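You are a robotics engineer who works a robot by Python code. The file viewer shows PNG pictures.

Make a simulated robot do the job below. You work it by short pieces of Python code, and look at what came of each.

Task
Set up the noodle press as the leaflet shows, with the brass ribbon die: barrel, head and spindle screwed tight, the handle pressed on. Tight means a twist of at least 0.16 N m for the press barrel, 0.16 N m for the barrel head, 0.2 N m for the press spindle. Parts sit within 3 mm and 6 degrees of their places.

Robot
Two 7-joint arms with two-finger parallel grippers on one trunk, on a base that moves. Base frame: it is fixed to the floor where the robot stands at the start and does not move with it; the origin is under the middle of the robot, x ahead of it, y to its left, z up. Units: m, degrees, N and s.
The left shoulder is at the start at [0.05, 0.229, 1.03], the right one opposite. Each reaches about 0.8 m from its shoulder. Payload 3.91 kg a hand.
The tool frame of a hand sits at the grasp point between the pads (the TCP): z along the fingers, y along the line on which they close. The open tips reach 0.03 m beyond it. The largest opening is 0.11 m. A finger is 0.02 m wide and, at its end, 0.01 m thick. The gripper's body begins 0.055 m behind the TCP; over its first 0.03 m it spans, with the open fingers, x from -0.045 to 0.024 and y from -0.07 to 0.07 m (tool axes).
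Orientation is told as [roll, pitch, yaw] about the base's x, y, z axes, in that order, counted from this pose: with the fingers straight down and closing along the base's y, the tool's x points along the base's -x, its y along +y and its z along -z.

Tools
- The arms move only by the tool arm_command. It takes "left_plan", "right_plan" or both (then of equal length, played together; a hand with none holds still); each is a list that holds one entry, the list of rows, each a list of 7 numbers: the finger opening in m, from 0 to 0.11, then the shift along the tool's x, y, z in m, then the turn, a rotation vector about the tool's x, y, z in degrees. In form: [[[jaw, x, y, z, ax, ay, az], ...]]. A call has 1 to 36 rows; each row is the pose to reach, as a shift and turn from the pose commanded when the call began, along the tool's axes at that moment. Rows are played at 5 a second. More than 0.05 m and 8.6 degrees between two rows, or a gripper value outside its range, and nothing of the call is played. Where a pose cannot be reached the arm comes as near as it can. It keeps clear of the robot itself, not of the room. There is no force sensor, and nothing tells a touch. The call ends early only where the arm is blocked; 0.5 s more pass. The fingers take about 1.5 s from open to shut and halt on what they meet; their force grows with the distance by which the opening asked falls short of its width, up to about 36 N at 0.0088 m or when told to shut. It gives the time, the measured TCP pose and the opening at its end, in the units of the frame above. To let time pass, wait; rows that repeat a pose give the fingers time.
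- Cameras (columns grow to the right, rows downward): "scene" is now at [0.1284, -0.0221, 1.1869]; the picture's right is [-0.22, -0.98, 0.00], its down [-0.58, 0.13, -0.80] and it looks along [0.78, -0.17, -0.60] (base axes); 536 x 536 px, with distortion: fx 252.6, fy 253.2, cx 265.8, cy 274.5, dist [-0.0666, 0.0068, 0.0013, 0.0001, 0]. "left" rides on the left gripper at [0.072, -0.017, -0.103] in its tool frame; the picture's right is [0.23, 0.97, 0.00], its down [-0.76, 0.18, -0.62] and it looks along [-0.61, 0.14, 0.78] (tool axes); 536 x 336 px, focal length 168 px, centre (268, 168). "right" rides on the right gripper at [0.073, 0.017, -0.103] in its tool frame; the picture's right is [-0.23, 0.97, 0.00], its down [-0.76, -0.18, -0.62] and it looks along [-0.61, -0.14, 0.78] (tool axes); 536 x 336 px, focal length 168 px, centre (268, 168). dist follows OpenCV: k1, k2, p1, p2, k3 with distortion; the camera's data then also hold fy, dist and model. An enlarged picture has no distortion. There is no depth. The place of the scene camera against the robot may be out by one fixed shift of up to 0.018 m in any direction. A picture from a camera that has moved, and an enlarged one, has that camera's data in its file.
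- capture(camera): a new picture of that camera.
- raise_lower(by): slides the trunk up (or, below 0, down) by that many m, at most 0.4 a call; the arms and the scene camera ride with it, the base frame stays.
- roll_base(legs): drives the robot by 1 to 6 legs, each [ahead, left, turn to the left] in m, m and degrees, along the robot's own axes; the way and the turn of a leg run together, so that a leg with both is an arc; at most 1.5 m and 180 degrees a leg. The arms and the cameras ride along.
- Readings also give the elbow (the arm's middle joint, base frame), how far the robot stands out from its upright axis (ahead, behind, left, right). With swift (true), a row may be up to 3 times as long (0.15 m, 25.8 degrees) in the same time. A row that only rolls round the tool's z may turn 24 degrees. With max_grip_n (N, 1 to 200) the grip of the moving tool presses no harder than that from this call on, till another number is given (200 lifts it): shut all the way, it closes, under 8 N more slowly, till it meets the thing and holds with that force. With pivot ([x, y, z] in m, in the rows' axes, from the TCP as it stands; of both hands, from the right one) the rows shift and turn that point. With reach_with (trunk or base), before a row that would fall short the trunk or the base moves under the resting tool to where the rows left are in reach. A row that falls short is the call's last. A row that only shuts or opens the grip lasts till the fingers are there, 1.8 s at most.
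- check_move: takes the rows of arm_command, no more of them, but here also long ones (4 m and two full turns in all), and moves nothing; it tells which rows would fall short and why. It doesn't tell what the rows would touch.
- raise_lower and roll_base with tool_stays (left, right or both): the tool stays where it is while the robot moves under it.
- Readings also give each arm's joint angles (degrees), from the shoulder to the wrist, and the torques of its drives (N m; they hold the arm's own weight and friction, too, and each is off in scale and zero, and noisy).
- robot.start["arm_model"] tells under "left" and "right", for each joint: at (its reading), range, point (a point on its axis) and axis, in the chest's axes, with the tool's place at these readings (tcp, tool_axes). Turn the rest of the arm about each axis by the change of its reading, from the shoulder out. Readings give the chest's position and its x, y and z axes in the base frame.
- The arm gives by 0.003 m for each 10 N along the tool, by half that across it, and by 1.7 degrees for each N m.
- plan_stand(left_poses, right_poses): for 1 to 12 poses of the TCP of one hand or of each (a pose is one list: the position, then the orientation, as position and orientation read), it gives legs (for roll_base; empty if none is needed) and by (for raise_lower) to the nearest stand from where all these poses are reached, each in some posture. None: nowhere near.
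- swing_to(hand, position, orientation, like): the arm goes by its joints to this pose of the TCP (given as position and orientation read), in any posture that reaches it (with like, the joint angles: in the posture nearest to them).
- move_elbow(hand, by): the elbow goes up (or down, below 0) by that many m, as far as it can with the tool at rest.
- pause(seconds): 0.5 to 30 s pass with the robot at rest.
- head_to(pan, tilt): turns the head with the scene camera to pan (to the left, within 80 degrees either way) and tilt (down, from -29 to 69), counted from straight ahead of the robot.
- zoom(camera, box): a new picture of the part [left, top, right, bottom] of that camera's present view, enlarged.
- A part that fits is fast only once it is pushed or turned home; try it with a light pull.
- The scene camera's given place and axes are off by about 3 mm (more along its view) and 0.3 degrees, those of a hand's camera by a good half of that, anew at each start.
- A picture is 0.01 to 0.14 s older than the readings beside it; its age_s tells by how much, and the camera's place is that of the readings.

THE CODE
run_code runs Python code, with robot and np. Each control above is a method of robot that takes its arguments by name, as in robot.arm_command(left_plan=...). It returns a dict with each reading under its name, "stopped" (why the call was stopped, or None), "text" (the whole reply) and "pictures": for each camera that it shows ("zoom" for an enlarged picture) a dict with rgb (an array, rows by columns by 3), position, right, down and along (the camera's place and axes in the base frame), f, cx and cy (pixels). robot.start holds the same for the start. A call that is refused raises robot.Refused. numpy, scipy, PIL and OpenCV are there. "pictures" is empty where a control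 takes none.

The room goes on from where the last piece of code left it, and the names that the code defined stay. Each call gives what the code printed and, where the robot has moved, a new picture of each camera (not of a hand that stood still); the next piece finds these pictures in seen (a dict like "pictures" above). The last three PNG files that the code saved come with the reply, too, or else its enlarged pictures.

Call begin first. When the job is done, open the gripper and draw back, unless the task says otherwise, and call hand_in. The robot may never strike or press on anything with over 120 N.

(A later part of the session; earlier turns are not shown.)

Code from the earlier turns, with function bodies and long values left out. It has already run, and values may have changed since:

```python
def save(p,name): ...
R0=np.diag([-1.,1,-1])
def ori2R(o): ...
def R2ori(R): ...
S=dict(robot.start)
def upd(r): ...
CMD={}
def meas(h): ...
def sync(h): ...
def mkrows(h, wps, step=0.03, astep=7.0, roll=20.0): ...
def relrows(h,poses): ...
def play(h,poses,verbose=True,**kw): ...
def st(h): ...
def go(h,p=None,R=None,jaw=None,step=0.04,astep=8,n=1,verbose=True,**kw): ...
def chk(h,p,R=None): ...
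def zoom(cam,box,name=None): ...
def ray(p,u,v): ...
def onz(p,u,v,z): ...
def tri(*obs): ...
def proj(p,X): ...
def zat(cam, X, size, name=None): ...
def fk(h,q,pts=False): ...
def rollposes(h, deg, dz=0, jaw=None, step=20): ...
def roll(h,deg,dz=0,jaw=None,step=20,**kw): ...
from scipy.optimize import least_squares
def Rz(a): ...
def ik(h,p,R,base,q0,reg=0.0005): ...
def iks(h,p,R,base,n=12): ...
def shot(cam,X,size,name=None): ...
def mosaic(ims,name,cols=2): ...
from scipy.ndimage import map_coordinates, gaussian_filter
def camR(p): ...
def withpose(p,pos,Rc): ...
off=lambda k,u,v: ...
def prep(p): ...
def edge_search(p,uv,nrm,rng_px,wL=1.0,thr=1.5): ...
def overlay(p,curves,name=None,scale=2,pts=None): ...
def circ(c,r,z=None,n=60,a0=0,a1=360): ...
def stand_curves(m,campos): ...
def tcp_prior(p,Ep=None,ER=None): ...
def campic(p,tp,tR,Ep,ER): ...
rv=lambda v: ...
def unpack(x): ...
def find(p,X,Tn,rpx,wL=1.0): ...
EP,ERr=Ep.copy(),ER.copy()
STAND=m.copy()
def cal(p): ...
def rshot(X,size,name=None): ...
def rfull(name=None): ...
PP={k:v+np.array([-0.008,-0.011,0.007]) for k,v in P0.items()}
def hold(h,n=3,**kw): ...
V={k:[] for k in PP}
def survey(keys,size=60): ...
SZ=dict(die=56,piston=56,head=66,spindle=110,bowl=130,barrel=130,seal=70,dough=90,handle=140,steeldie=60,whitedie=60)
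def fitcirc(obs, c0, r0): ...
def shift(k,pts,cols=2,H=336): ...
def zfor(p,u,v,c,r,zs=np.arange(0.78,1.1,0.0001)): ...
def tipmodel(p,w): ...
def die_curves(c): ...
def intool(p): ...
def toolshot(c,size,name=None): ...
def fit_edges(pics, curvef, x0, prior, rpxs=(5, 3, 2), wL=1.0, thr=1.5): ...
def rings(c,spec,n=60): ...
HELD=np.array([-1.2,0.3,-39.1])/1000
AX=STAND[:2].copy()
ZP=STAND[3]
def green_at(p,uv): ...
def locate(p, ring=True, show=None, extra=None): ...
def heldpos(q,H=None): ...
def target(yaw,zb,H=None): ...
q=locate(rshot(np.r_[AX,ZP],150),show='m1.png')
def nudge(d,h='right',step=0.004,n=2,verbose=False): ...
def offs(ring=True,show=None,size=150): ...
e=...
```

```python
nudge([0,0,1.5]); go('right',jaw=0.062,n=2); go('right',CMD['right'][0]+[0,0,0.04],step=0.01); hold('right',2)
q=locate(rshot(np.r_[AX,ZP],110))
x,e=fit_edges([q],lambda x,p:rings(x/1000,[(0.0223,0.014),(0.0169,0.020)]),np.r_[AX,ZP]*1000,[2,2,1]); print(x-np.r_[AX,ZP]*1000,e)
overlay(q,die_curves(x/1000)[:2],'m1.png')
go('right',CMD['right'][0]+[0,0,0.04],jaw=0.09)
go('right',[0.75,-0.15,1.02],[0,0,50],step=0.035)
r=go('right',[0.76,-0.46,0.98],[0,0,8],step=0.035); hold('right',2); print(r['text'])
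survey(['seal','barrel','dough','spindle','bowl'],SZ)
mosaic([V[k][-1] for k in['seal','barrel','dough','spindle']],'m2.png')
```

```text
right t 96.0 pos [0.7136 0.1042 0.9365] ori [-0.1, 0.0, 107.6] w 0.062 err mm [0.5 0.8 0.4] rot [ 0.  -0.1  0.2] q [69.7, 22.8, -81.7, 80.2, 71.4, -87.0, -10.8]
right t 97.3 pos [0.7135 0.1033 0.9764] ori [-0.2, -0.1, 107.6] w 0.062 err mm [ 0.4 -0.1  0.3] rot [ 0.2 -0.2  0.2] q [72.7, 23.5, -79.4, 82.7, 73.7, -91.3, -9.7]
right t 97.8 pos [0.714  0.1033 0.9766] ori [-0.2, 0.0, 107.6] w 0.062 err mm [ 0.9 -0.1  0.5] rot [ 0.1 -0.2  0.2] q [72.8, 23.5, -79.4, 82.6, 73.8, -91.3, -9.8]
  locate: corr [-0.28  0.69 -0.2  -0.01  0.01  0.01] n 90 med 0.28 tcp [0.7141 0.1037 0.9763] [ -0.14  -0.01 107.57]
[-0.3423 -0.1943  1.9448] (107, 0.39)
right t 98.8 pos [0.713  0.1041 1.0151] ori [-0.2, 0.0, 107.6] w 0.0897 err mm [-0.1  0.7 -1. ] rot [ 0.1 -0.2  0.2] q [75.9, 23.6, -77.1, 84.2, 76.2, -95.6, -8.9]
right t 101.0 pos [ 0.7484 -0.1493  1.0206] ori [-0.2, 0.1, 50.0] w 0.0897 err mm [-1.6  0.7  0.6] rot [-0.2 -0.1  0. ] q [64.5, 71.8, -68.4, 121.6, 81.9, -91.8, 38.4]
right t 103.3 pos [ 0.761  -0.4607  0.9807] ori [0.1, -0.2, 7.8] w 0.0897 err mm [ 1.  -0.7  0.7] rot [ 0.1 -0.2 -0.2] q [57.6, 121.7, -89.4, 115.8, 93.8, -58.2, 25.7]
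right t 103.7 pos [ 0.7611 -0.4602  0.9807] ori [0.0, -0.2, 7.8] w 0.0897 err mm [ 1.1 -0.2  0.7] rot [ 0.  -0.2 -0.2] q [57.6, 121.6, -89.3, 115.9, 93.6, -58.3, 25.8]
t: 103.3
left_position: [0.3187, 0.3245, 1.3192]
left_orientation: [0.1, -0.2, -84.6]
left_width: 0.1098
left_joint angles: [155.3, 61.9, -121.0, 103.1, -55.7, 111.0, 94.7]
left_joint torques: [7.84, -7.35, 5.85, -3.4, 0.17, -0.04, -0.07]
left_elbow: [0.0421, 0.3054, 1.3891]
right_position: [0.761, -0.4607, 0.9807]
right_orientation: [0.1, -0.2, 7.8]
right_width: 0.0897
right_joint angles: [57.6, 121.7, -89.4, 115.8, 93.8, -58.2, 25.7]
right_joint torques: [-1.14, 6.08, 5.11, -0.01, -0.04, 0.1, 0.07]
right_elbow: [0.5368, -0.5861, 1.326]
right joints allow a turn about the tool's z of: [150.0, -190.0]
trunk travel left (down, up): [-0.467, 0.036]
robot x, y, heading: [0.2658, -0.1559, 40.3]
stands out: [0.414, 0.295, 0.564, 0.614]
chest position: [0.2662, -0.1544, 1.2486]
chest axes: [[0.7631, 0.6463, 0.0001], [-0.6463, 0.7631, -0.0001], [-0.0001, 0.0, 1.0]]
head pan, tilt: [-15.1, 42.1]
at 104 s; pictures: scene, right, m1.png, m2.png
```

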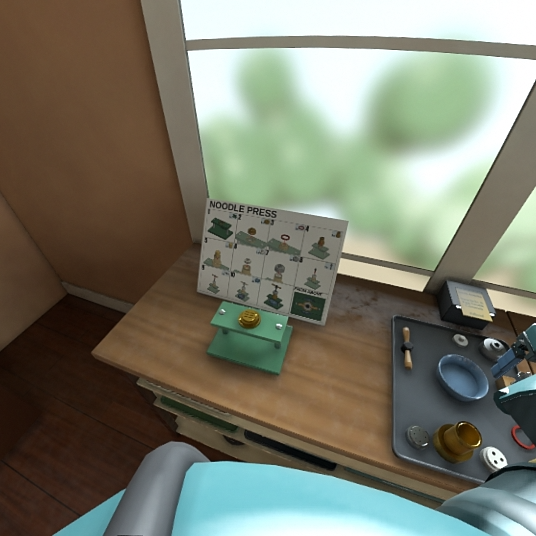

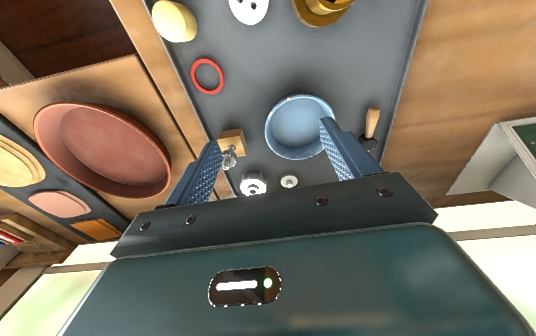

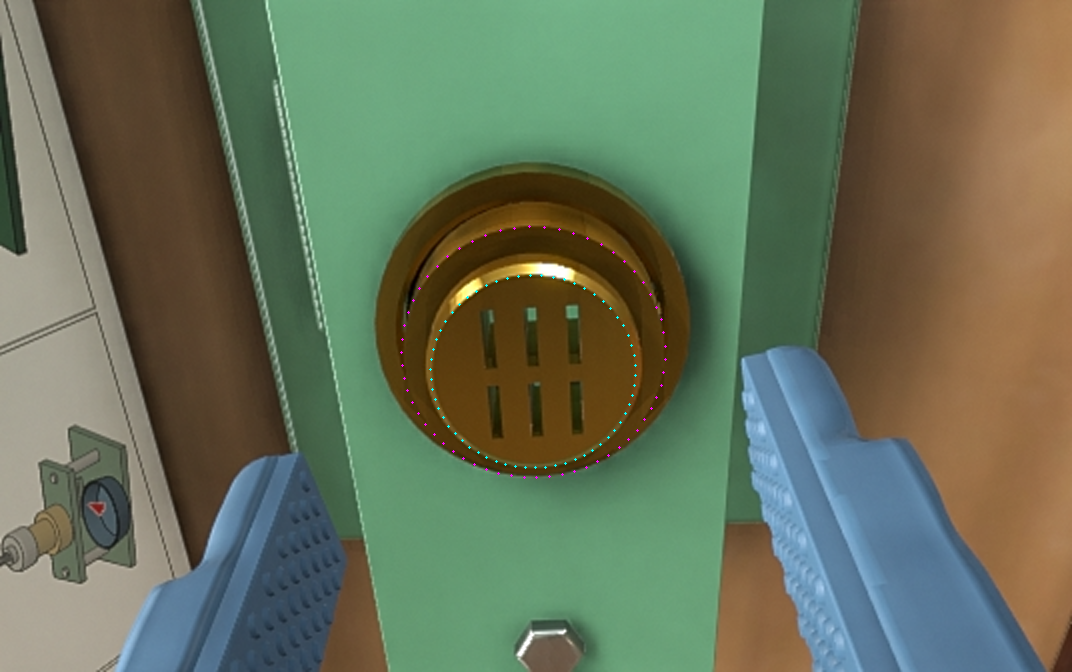

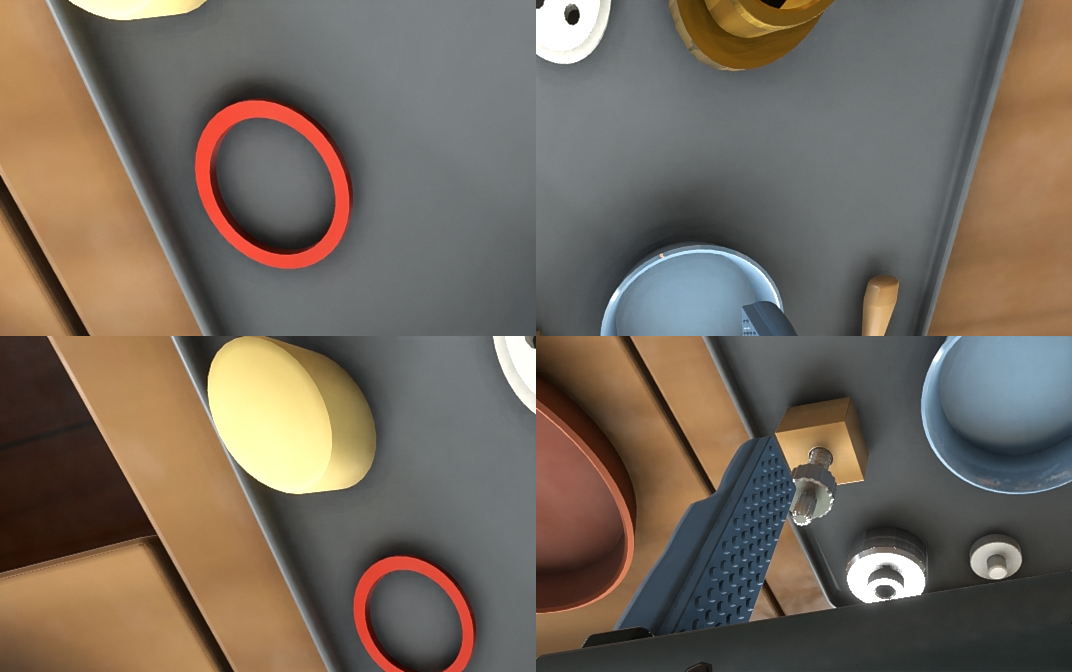

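```python
for k in['seal','barrel','dough','spindle','bowl']: V[k]=[]
print(PP['seal'],PP['dough'],PP['barrel'])
go('right',[0.725,-0.549,0.95],[0,0,8],step=0.03); hold('right',2); survey(['seal','spindle'],SZ)
roll('right',90); hold('right',2); survey(['seal','dough','barrel','spindle','bowl'],SZ)
roll('right',80); hold('right',2); survey(['seal','dough','barrel'],SZ)
mosaic(V['seal']+V['dough'],'m1.png');mosaic(V['barrel']+V['spindle'],'m2.png')
```

```text
[ 0.7249 -0.549   0.8159] [ 0.6635 -0.5609  0.8497] [ 0.6458 -0.392   0.8844]
right t 105.0 pos [ 0.7222 -0.5483  0.9493] ori [0.0, -0.2, 7.9] w 0.0897 err mm [-2.8  0.7 -0.7] rot [ 0.  -0.2 -0.1] q [59.9, 128.6, -103.7, 109.4, 97.5, -48.8, 8.1]
right t 105.4 pos [ 0.7223 -0.5484  0.9496] ori [0.0, -0.2, 7.8] w 0.0897 err mm [-2.7  0.6 -0.4] rot [ 0.  -0.2 -0.2] q [59.9, 128.5, -103.7, 109.5, 97.4, -48.8, 8.2]
right t 106.8 pos [ 0.7253 -0.5486  0.9495] ori [0.0, -0.3, 98.1] w 0.0897 err mm [ 0.3  0.4 -0.5] rot [0.3 0.  0.1] q [64.1, 129.2, -104.3, 109.0, 96.3, -52.4, -82.4]
right t 107.3 pos [ 0.7254 -0.5485  0.9496] ori [0.0, -0.3, 97.8] w 0.0897 err mm [ 0.4  0.5 -0.4] rot [ 0.3  0.  -0.2] q [64.1, 129.3, -104.3, 109.0, 96.3, -52.3, -82.2]
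right t 108.7 pos [ 0.7247 -0.5482  0.9506] ori [-0.1, 0.1, 178.4] w 0.0897 err mm [-0.3  0.8  0.6] rot [ 0.1 -0.1  0.4] q [67.3, 129.6, -105.1, 109.0, 94.4, -54.5, -162.1]
right t 109.1 pos [ 0.7248 -0.548   0.9506] ori [-0.1, 0.1, 178.2] w 0.0897 err mm [-0.2  1.   0.6] rot [ 0.1 -0.1  0.2] q [67.2, 129.6, -105.1, 109.0, 94.4, -54.4, -161.9]
at 109 s; pictures: scene, right, m1.png, m2.png
```

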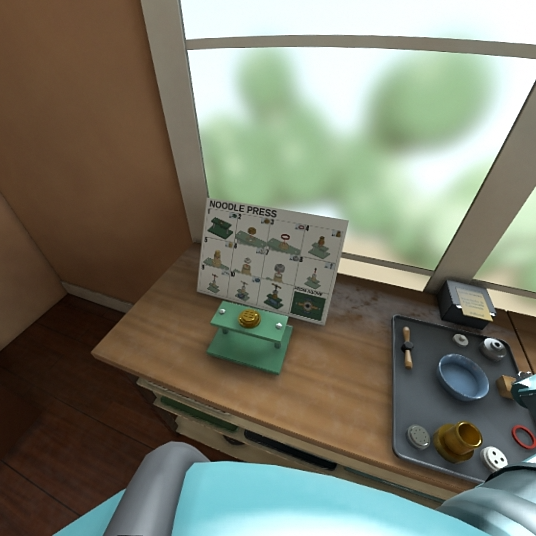

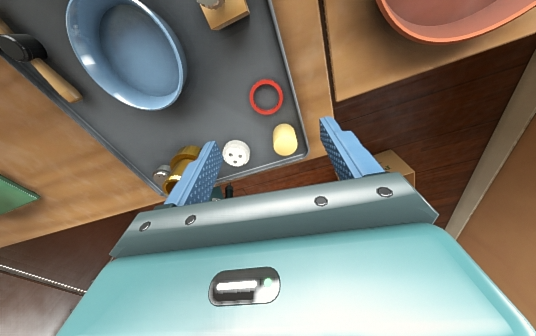

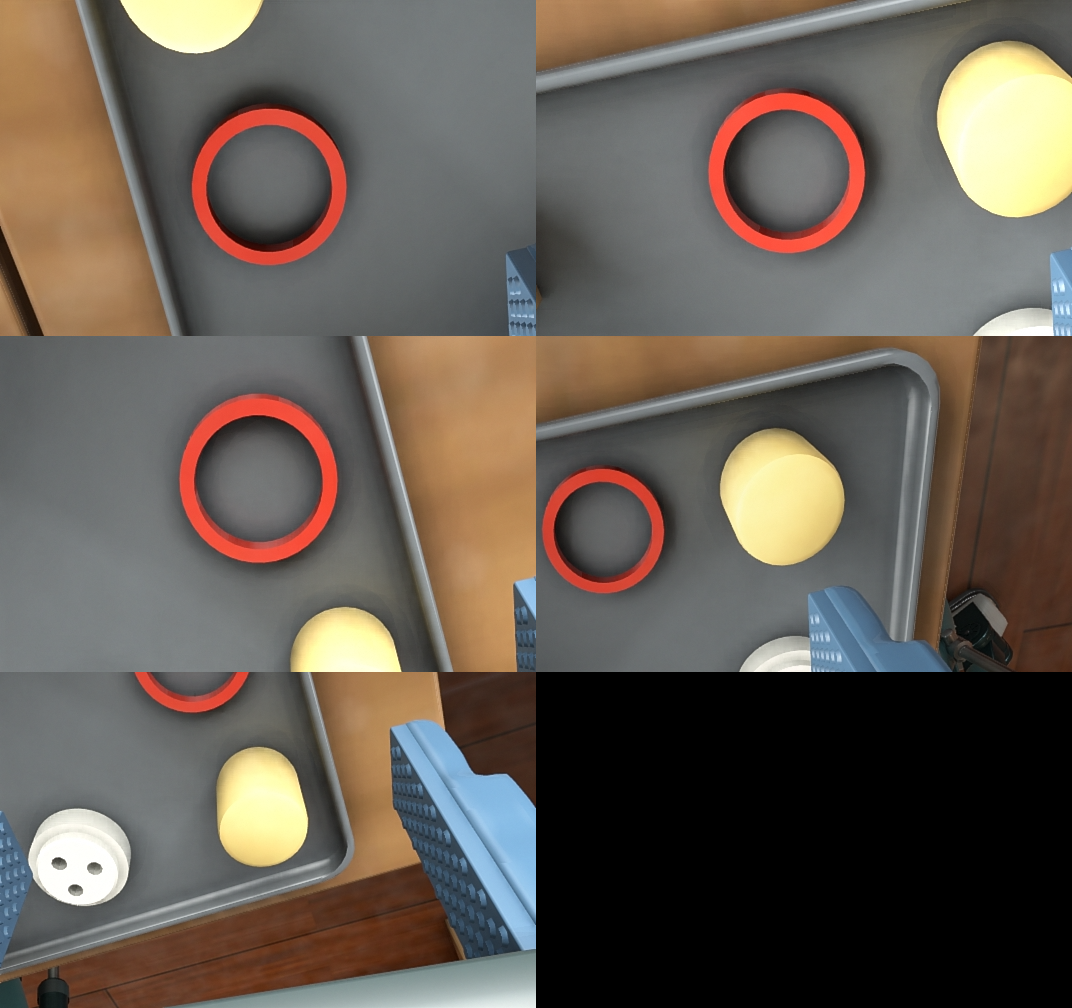

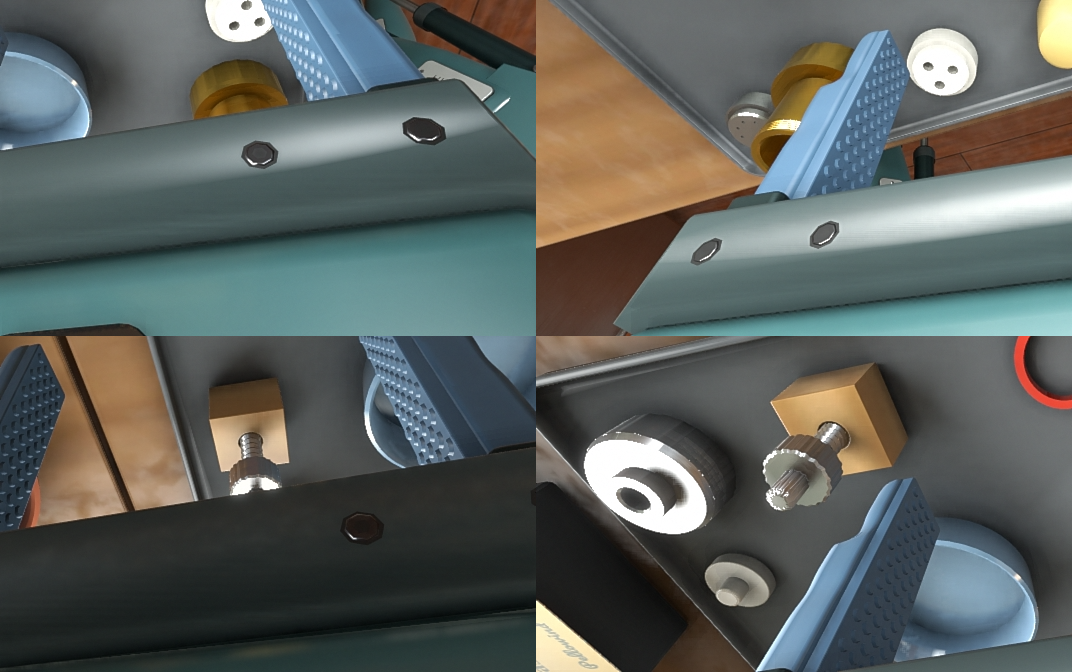

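```python
def sil(c,r,z0,z1,p,inner=False,n=60):
    # outline of an upright cylinder wall (or bore) as seen from p
    an=np.radians(np.arange(0,360,360/n)); nn=np.stack([np.cos(an),np.sin(an),0*an],1); tg=np.stack([-np.sin(an),np.cos(an),0*an],1)
    face=nn[:,:2]@(p['position'][:2]-np.array(c[:2]))
    top=(face>0.004) if inner else (face<0.004)
    keep=np.abs(face/np.linalg.norm(p['position'][:2]-np.array(c[:2])))>=0
    X=np.r_[c[:2],0]+r*nn+np.outer(np.where(top,z1,z0),[0,0,1]); return X,tg
def cat(*a): return np.vstack([i[0] for i in a]),np.vstack([i[1] for i in a])
Sv=V['seal']
print(tri((Sv[0],269,187),(Sv[1],787-536,173),(Sv[2],258,481-336)))
c=tri((Sv[0],269,187),(Sv[1],787-536,173),(Sv[2],258,481-336))[0]*1000
def sealc(x,p):
    x=x/1000; return cat(sil(x,x[3],x[2]-x[5],x[2],p),sil(x,x[4],x[2]-x[5],x[2],p,True))
x,e=fit_edges(Sv,sealc,[c[0],c[1],c[2],23,19,5],[3,3,3,3,3,2],rpxs=(7,5,3),wL=0.2); print(x,e); SEALx=x.copy()
mosaic([overlay(p,[sealc(x,p)[0]],scale=1) for p in Sv],'m1.png')
Dv=V['dough']
print(tri((Dv[0],788-536,510-336),(Dv[1],263,828-672)), tri((Dv[0],772-536,482-336),(Dv[1],258,785-672)))
```

```text
(array([ 0.7302, -0.5472,  0.8104]), [np.float64(0.4), np.float64(0.3), np.float64(0.2)])
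[ 730.3026 -547.1853  814.4484   22.4661   18.3229    5.211 ] (346, 0.69)
(array([ 0.6697, -0.5595,  0.8461]), [np.float64(0.1), np.float64(0.1)]) (array([ 0.6684, -0.5593,  0.81  ]), [np.float64(0.9), np.float64(0.9)])
at 109 s; pictures: m1.png
```

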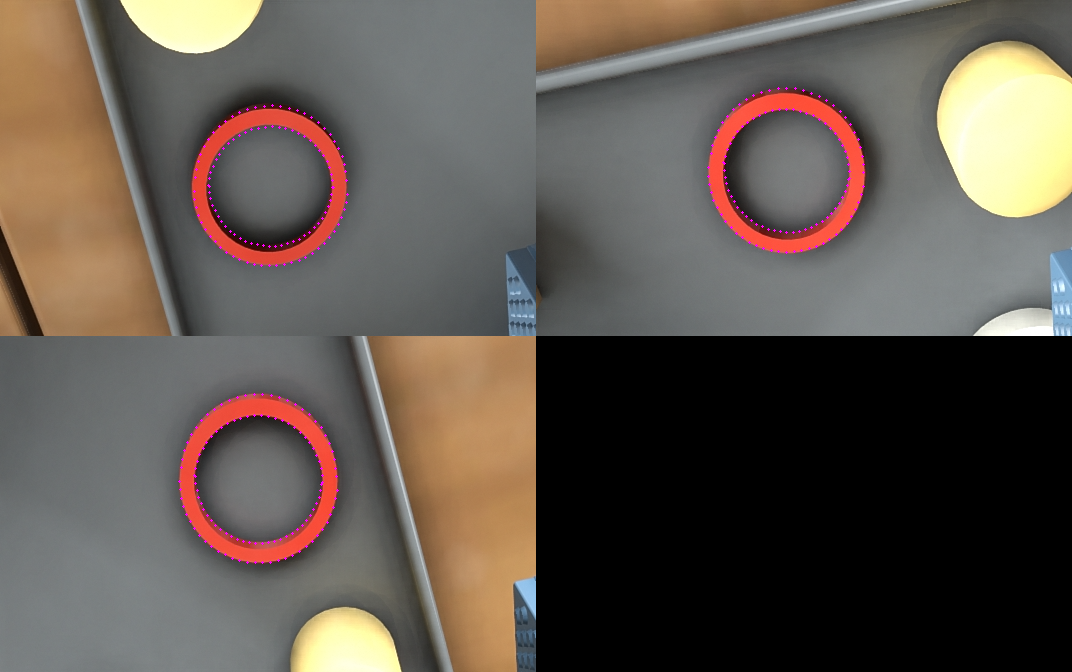

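```python
SEAL=np.array([0.7303,-0.5472,0.8135])
go('right',jaw=0.058,verbose=False); roll('right',55-178)
go('right',[SEAL[0],SEAL[1],0.87],[0,0,55],step=0.02); hold('right',2)
def sealfit(p,x0,zs=0.7):
    f=lambda x,p: sealc(np.r_[x,22.5,18.5,5.5],p)
    x,e=fit_edges([p],f,x0,[3,3,zs],rpxs=(12,6,3),wL=0.2); return x,e,f(x,p)[0]
p=rshot(SEAL,90); x,e,X=sealfit(p,SEAL*1000); print(x,e,p['tp'])
overlay(p,[X],'m1.png')
```

```text
right t 112.5 pos [ 0.7251 -0.5483  0.9496] ori [-0.2, 0.0, 54.9] w 0.0575 err mm [ 0.1  0.7 -0.4] rot [-0.1 -0.2 -0.1] q [63.0, 129.1, -103.9, 109.5, 95.9, -51.7, -38.3]
right t 114.1 pos [ 0.7311 -0.548   0.8691] ori [-0.2, 0.1, 55.1] w 0.0575 err mm [ 0.8 -0.8 -0.9] rot [-0.2 -0.1  0.1] q [64.9, 117.5, -117.6, 101.4, 93.6, -39.0, -35.6]
right t 114.5 pos [ 0.731  -0.548   0.8693] ori [-0.2, 0.1, 55.1] w 0.0575 err mm [ 0.7 -0.8 -0.7] rot [-0.2 -0.1  0.1] q [64.9, 117.5, -117.5, 101.4, 93.6, -39.0, -35.6]
[ 729.5024 -548.9441  812.7656] (115, 0.42) [ 0.7308 -0.5484  0.87  ]
at 115 s; pictures: scene, right, m1.png
```

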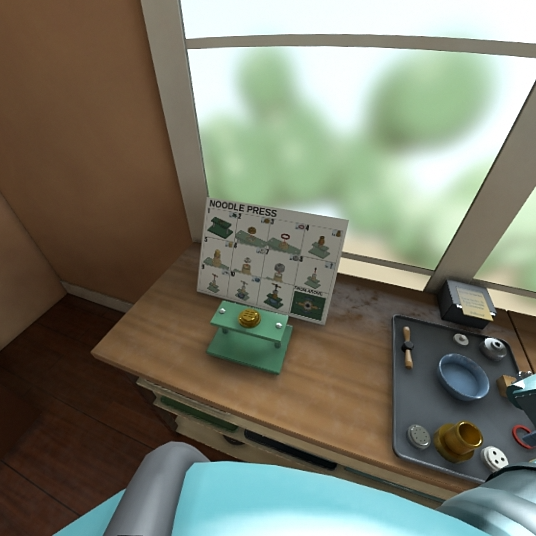

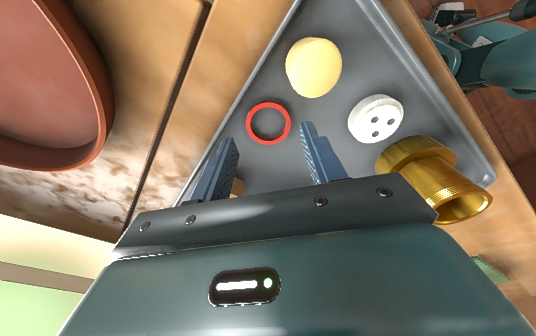

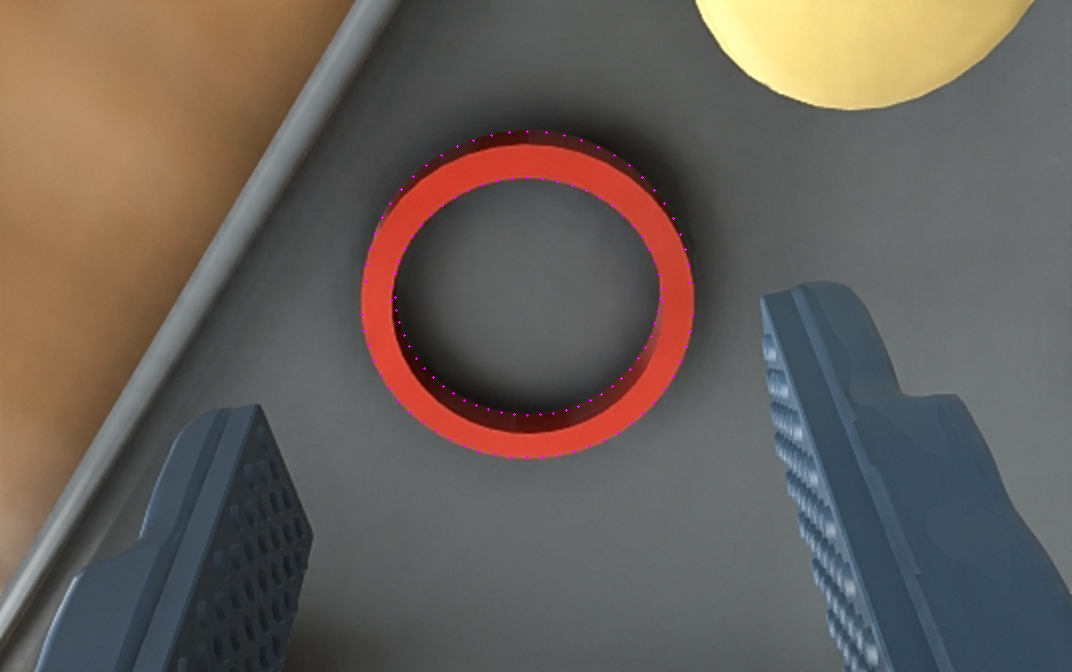

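```python
nudge([-1.2,-0.5,-29],step=0.008)
p=rshot(SEAL,90); x,e,X=sealfit(p,SEAL*1000,1.5); print(x,e,p['tp'],'rel',x-p['tp']*1000, S['right_joint torques'])
overlay(p,[X],'m1.png')
```

```text
[ 730.1091 -547.6914  813.0547] (120, 0.44) [ 0.7311 -0.5474  0.8415] rel [ -1.0108  -0.3193 -28.4875] [-1.5, 5.39, 3.56, -0.12, 0.03, 0.07, 0.07]
at 116 s; pictures: scene, right, m1.png
```

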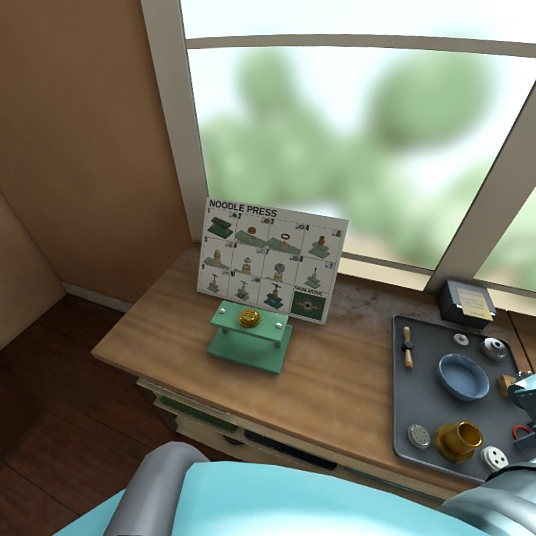

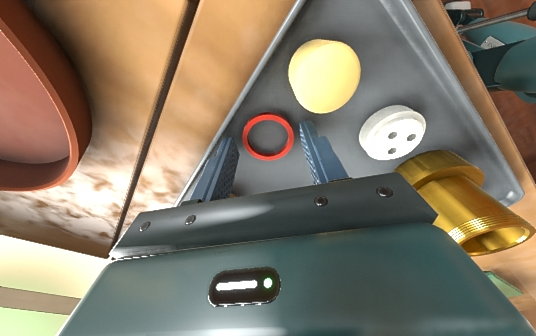

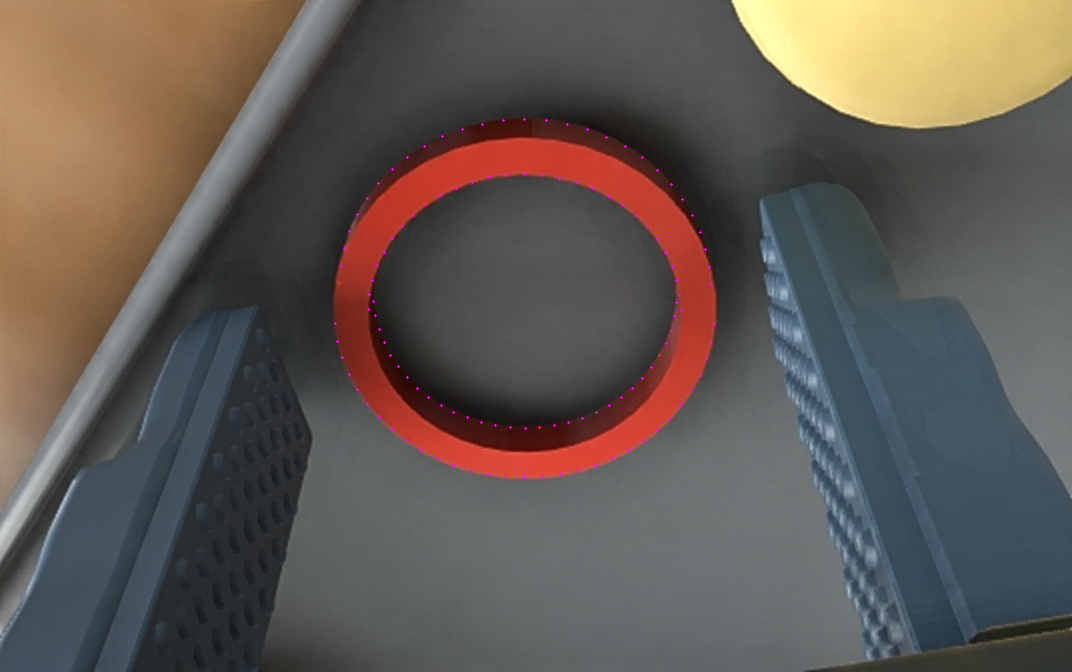

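```python
nudge([-0.8,-0.3,-3],step=0.002,verbose=True); print(S['right_joint torques'])
go('right',jaw=0.0,n=2,max_grip_n=10); hold('right',3)
p1=toolshot([0,0,-0.027],90)
nudge([0,0,15],step=0.005); go('right',CMD['right'][0]+[0,0,0.13],step=0.03); hold('right',2)
p2=toolshot([0,0,-0.027],90)
for p in(p1,p2):
    q=intool(p); x,e,X=sealfit(q,[0,0,-25.5],1.5); print(x,e)
overlay(q,[X],'m1.png')
```

```text
right t 117.4 pos [ 0.7281 -0.547   0.8376] ori [-0.2, 0.1, 55.1] w 0.0575 err mm [-0.2  1.  -0.4] rot [-0.2 -0.1  0.1] q [65.5, 112.3, -123.9, 97.7, 94.3, -32.9, -34.7]
[-1.45, 6.09, 3.59, 0.07, 0.02, 0.07, 0.09]
right t 119.0 pos [ 0.7284 -0.5476  0.8377] ori [-0.2, 0.1, 55.1] w 0.0448 err mm [ 0.1  0.4 -0.3] rot [-0.2 -0.1  0.1] q [65.5, 112.3, -123.9, 97.6, 94.5, -32.9, -34.9]
right t 119.7 pos [ 0.7286 -0.5475  0.8377] ori [-0.2, 0.1, 55.1] w 0.0448 err mm [ 0.3  0.5 -0.3] rot [-0.2 -0.1  0.1] q [65.6, 112.3, -124.0, 97.6, 94.5, -32.9, -34.9]
right t 122.8 pos [ 0.7276 -0.5477  0.9814] ori [-0.2, 0.1, 55.1] w 0.0448 err mm [-0.7  0.3 -1.6] rot [-0.2 -0.1  0.1] q [61.8, 132.1, -98.0, 110.9, 98.6, -56.5, -39.9]
right t 123.3 pos [ 0.7275 -0.5478  0.9813] ori [-0.2, 0.1, 55.1] w 0.0448 err mm [-0.8  0.2 -1.7] rot [-0.2 -0.1  0.1] q [61.9, 132.1, -98.1, 110.8, 98.6, -56.4, -39.9]
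[  0.2452   0.4243 -25.1456] (120, 0.51)
[  0.2052   0.3802 -25.1492] (119, 0.46)
at 123 s; pictures: scene, right, m1.png
```

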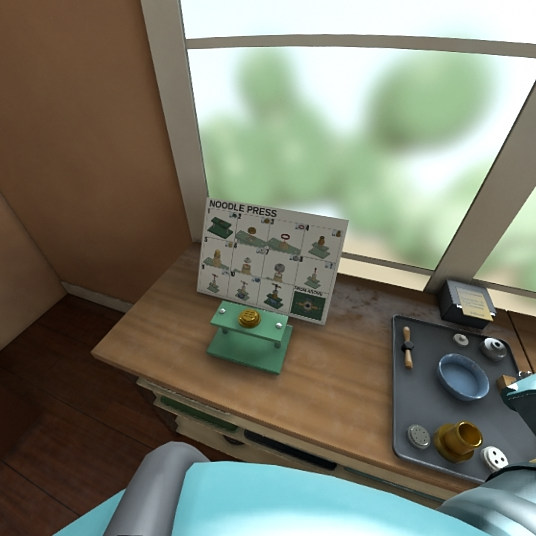

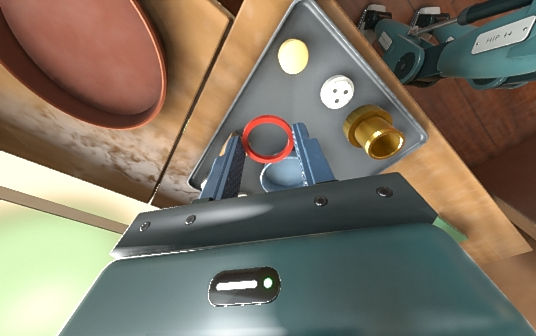

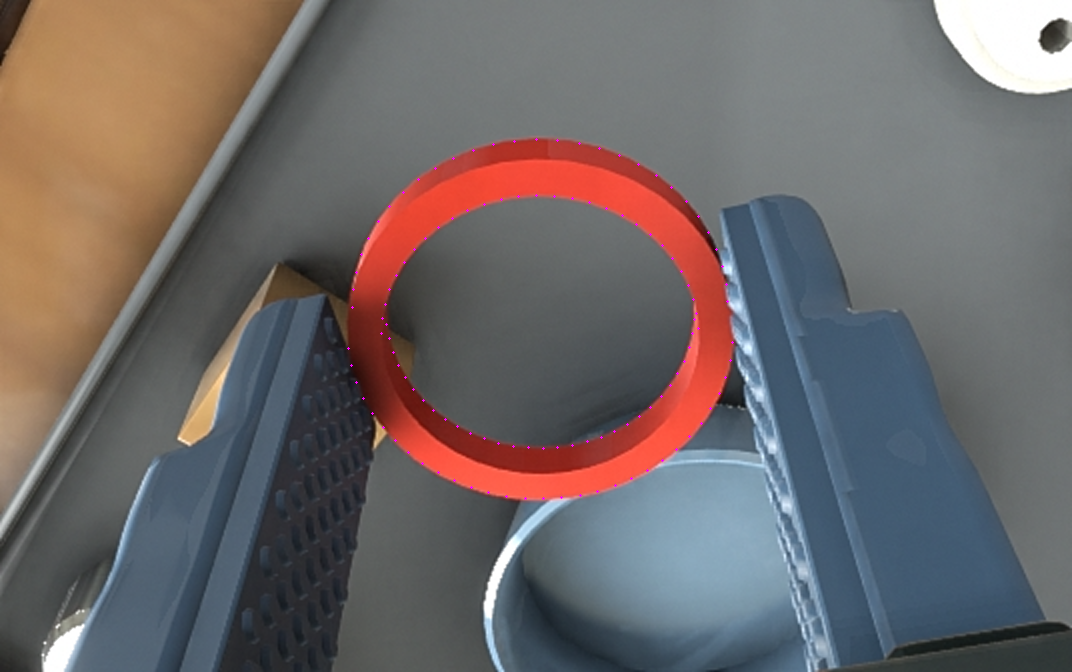

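```python
HELD=np.array([0.2,0.4,-30.65])/1000
go('right',[0.75,-0.4,1.0],step=0.035,verbose=False)
go('right',[0.75,-0.15,1.0],step=0.035,verbose=False)
go('right',target(55,0.96),[0,0,55],step=0.035)
go('right',target(55,0.945),step=0.012); hold('right',2)
def diefit(q):
    sp=[(0.0169,0.020),(0.0223,0.014)]
    x,e=fit_edges([q],lambda x,p:rings(x/1000,sp),np.r_[AX,ZP]*1000,[1,1,0.05],rpxs=(3,2)); print('die',x-np.r_[AX,ZP]*1000,e); return x
q=locate(rshot(np.r_[AX,ZP],150)); print('held',(heldpos(q)-np.r_[AX,ZP])*1000)
go('right',target(55,0.922),step=0.008); hold('right',2)
q=locate(rshot(np.r_[AX,ZP],150)); print('held',(heldpos(q)-np.r_[AX,ZP])*1000)
def rezoom(q,X,size,name=None):
    # another enlargement from the same (located) pose
    p=rshot(X,size,name); p=campic(p,q['tp'],q['tR'],EP,ERr); p['tp'],p['tR']=q['tp'],q['tR']; return p
q2=rezoom(q,np.r_[AX,ZP+0.018],75)
overlay(q2,die_curves(np.r_[AX,ZP])[:2],'m1.png')
s=shot('scene',np.r_[AX,ZP+0.015]+[0.002,0.009,-0.005],46,'z1.png')
```

```text
right t 128.9 pos [0.7144 0.1031 0.9903] ori [0.1, 0.2, 55.0] w 0.0448 err mm [-0.2  1.3 -0.3] rot [-0.1  0.2 -0. ] q [71.6, 23.4, -74.9, 83.6, 72.5, -95.3, 42.4]
right t 129.6 pos [0.715  0.1026 0.9749] ori [0.1, 0.0, 55.0] w 0.0448 err mm [ 0.4  0.8 -0.7] rot [ 0.1  0.1 -0. ] q [71.0, 23.4, -77.0, 82.6, 72.1, -92.6, 42.0]
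right t 130.1 pos [0.715  0.1023 0.9752] ori [0.1, 0.0, 55.0] w 0.0448 err mm [ 0.4  0.5 -0.4] rot [ 0.1  0.1 -0. ] q [71.0, 23.5, -76.9, 82.7, 72.2, -92.7, 42.0]
  locate: corr [-0.07  0.49 -0.65  0.02  0.02 -0.01] n 108 med 0.11 tcp [0.7153 0.1025 0.9755] [ 0.15 -0.08 55.01]
held [ 0.5931  0.7948 46.2078]
right t 131.1 pos [0.7147 0.1032 0.9525] ori [0.1, 0.1, 55.0] w 0.0448 err mm [ 0.1  1.4 -0.1] rot [-0.   0.1 -0. ] q [69.1, 23.1, -77.8, 81.3, 70.5, -90.5, 41.3]
right t 131.5 pos [0.7144 0.1032 0.9527] ori [0.1, 0.0, 55.0] w 0.0448 err mm [-0.2  1.4  0. ] rot [ 0.1  0.1 -0. ] q [69.1, 23.1, -77.7, 81.4, 70.5, -90.5, 41.3]
  locate: corr [ 0.5   0.04  0.28  0.01  0.01 -0.  ] n 91 med 0.17 tcp [0.7154 0.1025 0.9537] [ 0.13 -0.03 54.99]
held [ 0.727   0.7794 24.379 ]
at 132 s; pictures: scene, right, m1.png, z1.png
```

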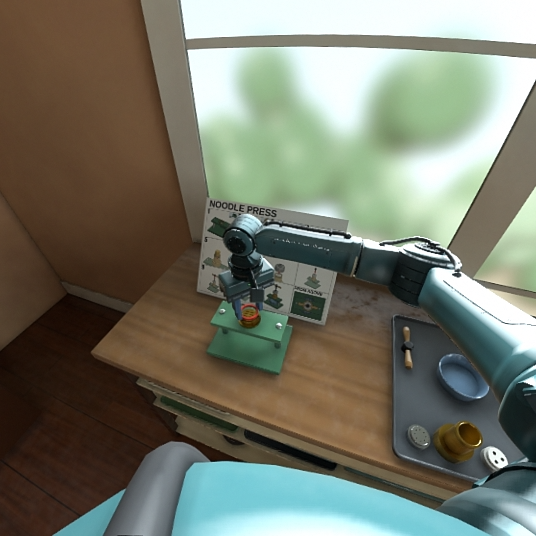

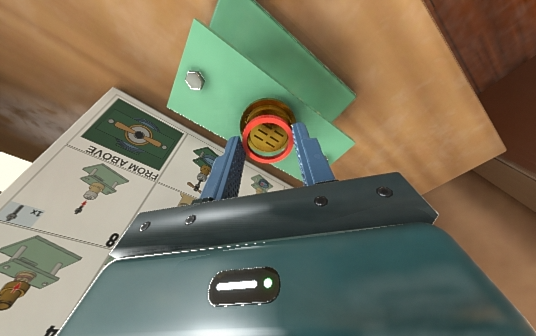

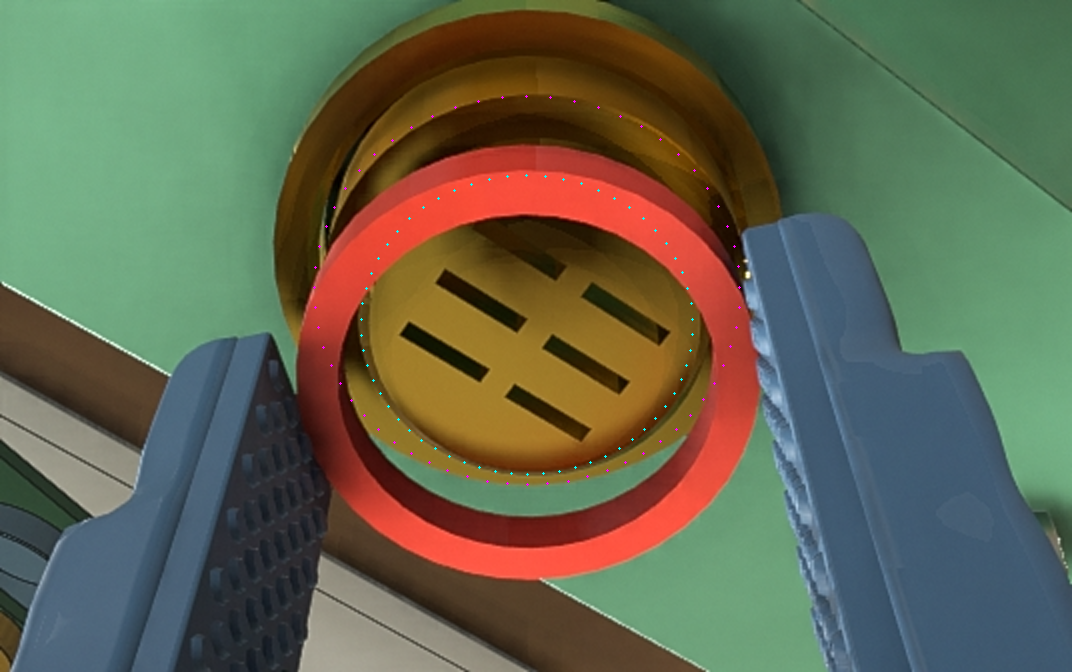

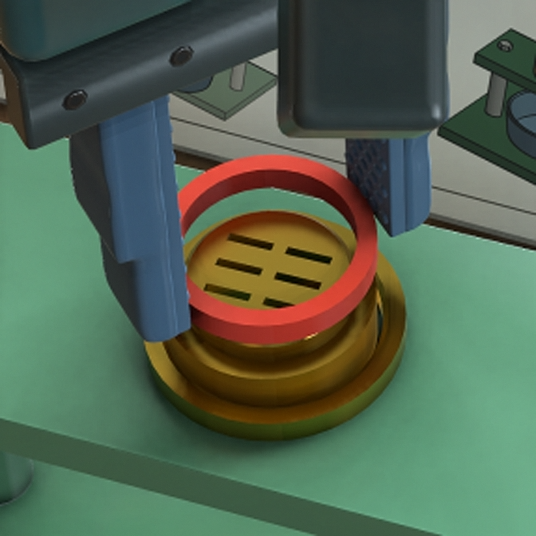

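```python
nudge([-1.0,-0.7,-3]); e=offs()
d=e[:2]-[-0.3,0]
if np.linalg.norm(d)>0.35: nudge([-d[0],-d[1],0]); e=offs()
for i in range(3):
    nudge([0,0,-2],step=0.002); e=offs()
toolshot([0,0,-0.027],80,'z1.png');
```

```text
locate: corr [ 0.49  0.23 -0.19  0.    0.01 -0.  ] n 80 med 0.17 tcp [0.715  0.1011 0.9507] [ 0.11 -0.03 54.97]
held - axis mm [ 0.33 -0.62 21.43] cmd z 0.9496 tq [13.71, -0.5, 5.99, 2.5, 0.08, 0.14, 0.14]
  locate: corr [-0.63  0.36  0.3   0.01  0.02 -0.01] n 79 med 0.17 tcp [0.7145 0.1021 0.9507] [ 0.13 -0.06 55.  ]
held - axis mm [-0.15  0.4  21.44] cmd z 0.9496 tq [13.58, 0.57, 5.97, 2.72, 0.06, 0.18, 0.07]
  locate: corr [ 0.31  0.49 -0.3   0.01  0.02 -0.02] n 81 med 0.18 tcp [0.7145 0.1021 0.9489] [ 0.11 -0.02 54.98]
held - axis mm [-0.16  0.4  19.6 ] cmd z 0.9476 tq [13.49, -0.44, 5.75, 2.62, -0.04, 0.16, 0.1]
  locate: corr [0.46 0.6  0.11 0.   0.01 0.01] n 80 med 0.17 tcp [0.714  0.1019 0.9464] [ 0.13 -0.05 54.97]
held - axis mm [-0.7   0.18 17.14] cmd z 0.9456 tq [13.47, 0.6, 5.91, 2.87, 0.04, 0.15, 0.07]
  locate: corr [ 0.35  0.91  0.39  0.02  0.02 -0.02] n 83 med 0.17 tcp [0.714  0.1017 0.9444] [ 0.1  -0.03 54.98]
held - axis mm [-0.68  0.02 15.15] cmd z 0.9436 tq [13.6, -0.51, 5.81, 2.89, 0.01, 0.16, 0.07]
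at 137 s; pictures: scene, right, z1.png
```

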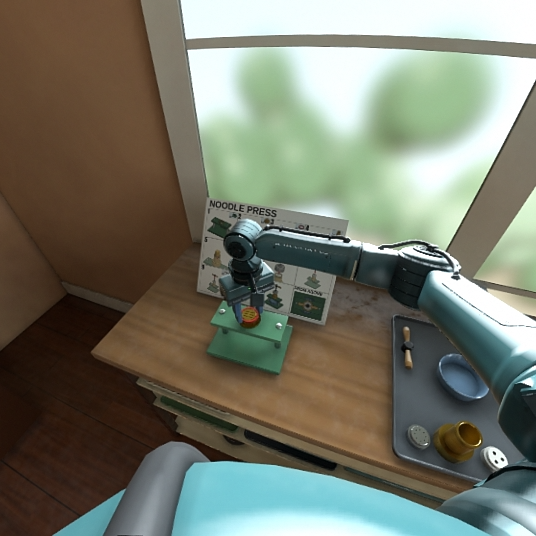

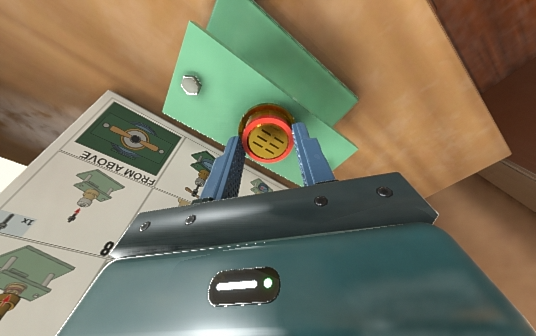

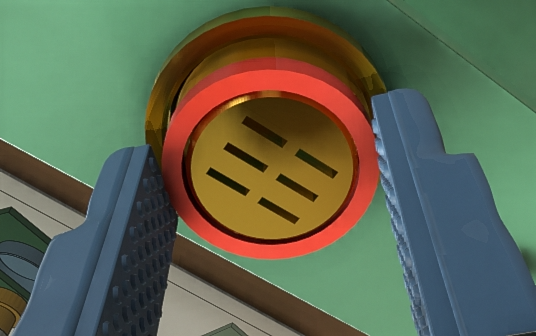

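```python
for i in range(2):
    nudge([0,0,-1.3],step=0.002); e=offs()
nudge([0,0,1]); go('right',jaw=0.06,n=2); go('right',CMD['right'][0]+[0,0,0.03],step=0.01); hold('right',2)
qs=[]
for a in(0,120,-180):
    if a: roll('right',a); hold('right',2,verbose=False)
    q=locate(rshot(np.r_[AX,ZP],150)); qs.append(rezoom(q,np.r_[AX,ZP+0.015],70))
x,e=fit_edges(qs,lambda x,p:rings(x/1000,[(0.0225,0),(0.0185,0)]),np.r_[AX,ZP+0.0195]*1000,[2,2,2],wL=0.3); print('seal top',x-np.r_[AX,ZP]*1000,e)
mosaic([overlay(q,[rings(x/1000,[(0.0225,0),(0.0185,0)])[0]],scale=1) for q in qs],'m1.png')
s=shot('scene',np.r_[AX,ZP+0.015]+[0.002,0.009,-0.005],46,'z1.png')
```

```text
locate: corr [ 0.38  0.97  0.43  0.02  0.02 -0.02] n 82 med 0.18 tcp [0.7139 0.1018 0.9442] [-0.   -0.05 54.97]
held - axis mm [-0.71  0.08 14.88] cmd z 0.9424 tq [12.59, -0.73, 5.06, 2.35, 0.04, 0.3, 0.07]
  locate: corr [ 0.38  0.94  0.45  0.02  0.02 -0.02] n 82 med 0.18 tcp [0.7139 0.1018 0.9441] [-0.01 -0.05 54.98]
held - axis mm [-0.7  0.1 14.8] cmd z 0.941 tq [11.78, -0.64, 5.0, 2.45, 0.06, 0.35, 0.09]
right t 140.0 pos [0.7127 0.102  0.9421] ori [0.0, 0.0, 55.0] w 0.0598 err mm [-0.3  0.3  0. ] rot [0. 0. 0.] q [68.0, 22.9, -78.2, 81.0, 69.5, -89.4, 41.4]
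right t 141.0 pos [0.7142 0.1014 0.972 ] ori [0.0, -0.2, 55.0] w 0.0598 err mm [ 1.2 -0.3 -0.1] rot [ 0.2 -0.1 -0. ] q [70.3, 23.5, -76.4, 83.1, 71.4, -92.9, 42.2]
right t 141.5 pos [0.7142 0.1014 0.9717] ori [0.0, -0.1, 55.0] w 0.0598 err mm [ 1.2 -0.3 -0.4] rot [ 0.1 -0.1 -0. ] q [70.3, 23.5, -76.5, 83.1, 71.4, -92.9, 42.2]
  locate: corr [-0.13 -0.17  0.24  0.02  0.01 -0.01] n 107 med 0.13 tcp [0.714  0.1014 0.9728] [-0.   -0.11 54.99]
right t 143.2 pos [0.7141 0.1019 0.9716] ori [0.2, -0.2, 175.4] w 0.0598 err mm [ 1.1  0.2 -0.5] rot [-0.2  0.2  0.4] q [75.9, 24.1, -84.8, 82.7, 77.5, -87.8, -76.8]
  locate: corr [-0.01 -0.02  0.35  0.02  0.04 -0.  ] n 109 med 0.3 tcp [0.7136 0.1019 0.973 ] [  0.17  -0.2  175.17]
right t 146.3 pos [0.7144 0.1031 0.9715] ori [-0.1, -0.1, -5.2] w 0.0598 err mm [ 1.4  1.4 -0.6] rot [-0.1 -0.1 -0.2] q [67.0, 22.3, -71.5, 82.6, 67.6, -96.1, 101.1]
  locate: corr [ 0.05 -1.19  0.41 -0.01  0.01 -0.04] n 108 med 0.19 tcp [0.7143 0.102  0.9727] [-0.1  -0.05 -4.98]
seal top [-0.3803  0.4165 19.5744] (344, 0.59)
at 147 s; pictures: scene, right, m1.png, z1.png
```

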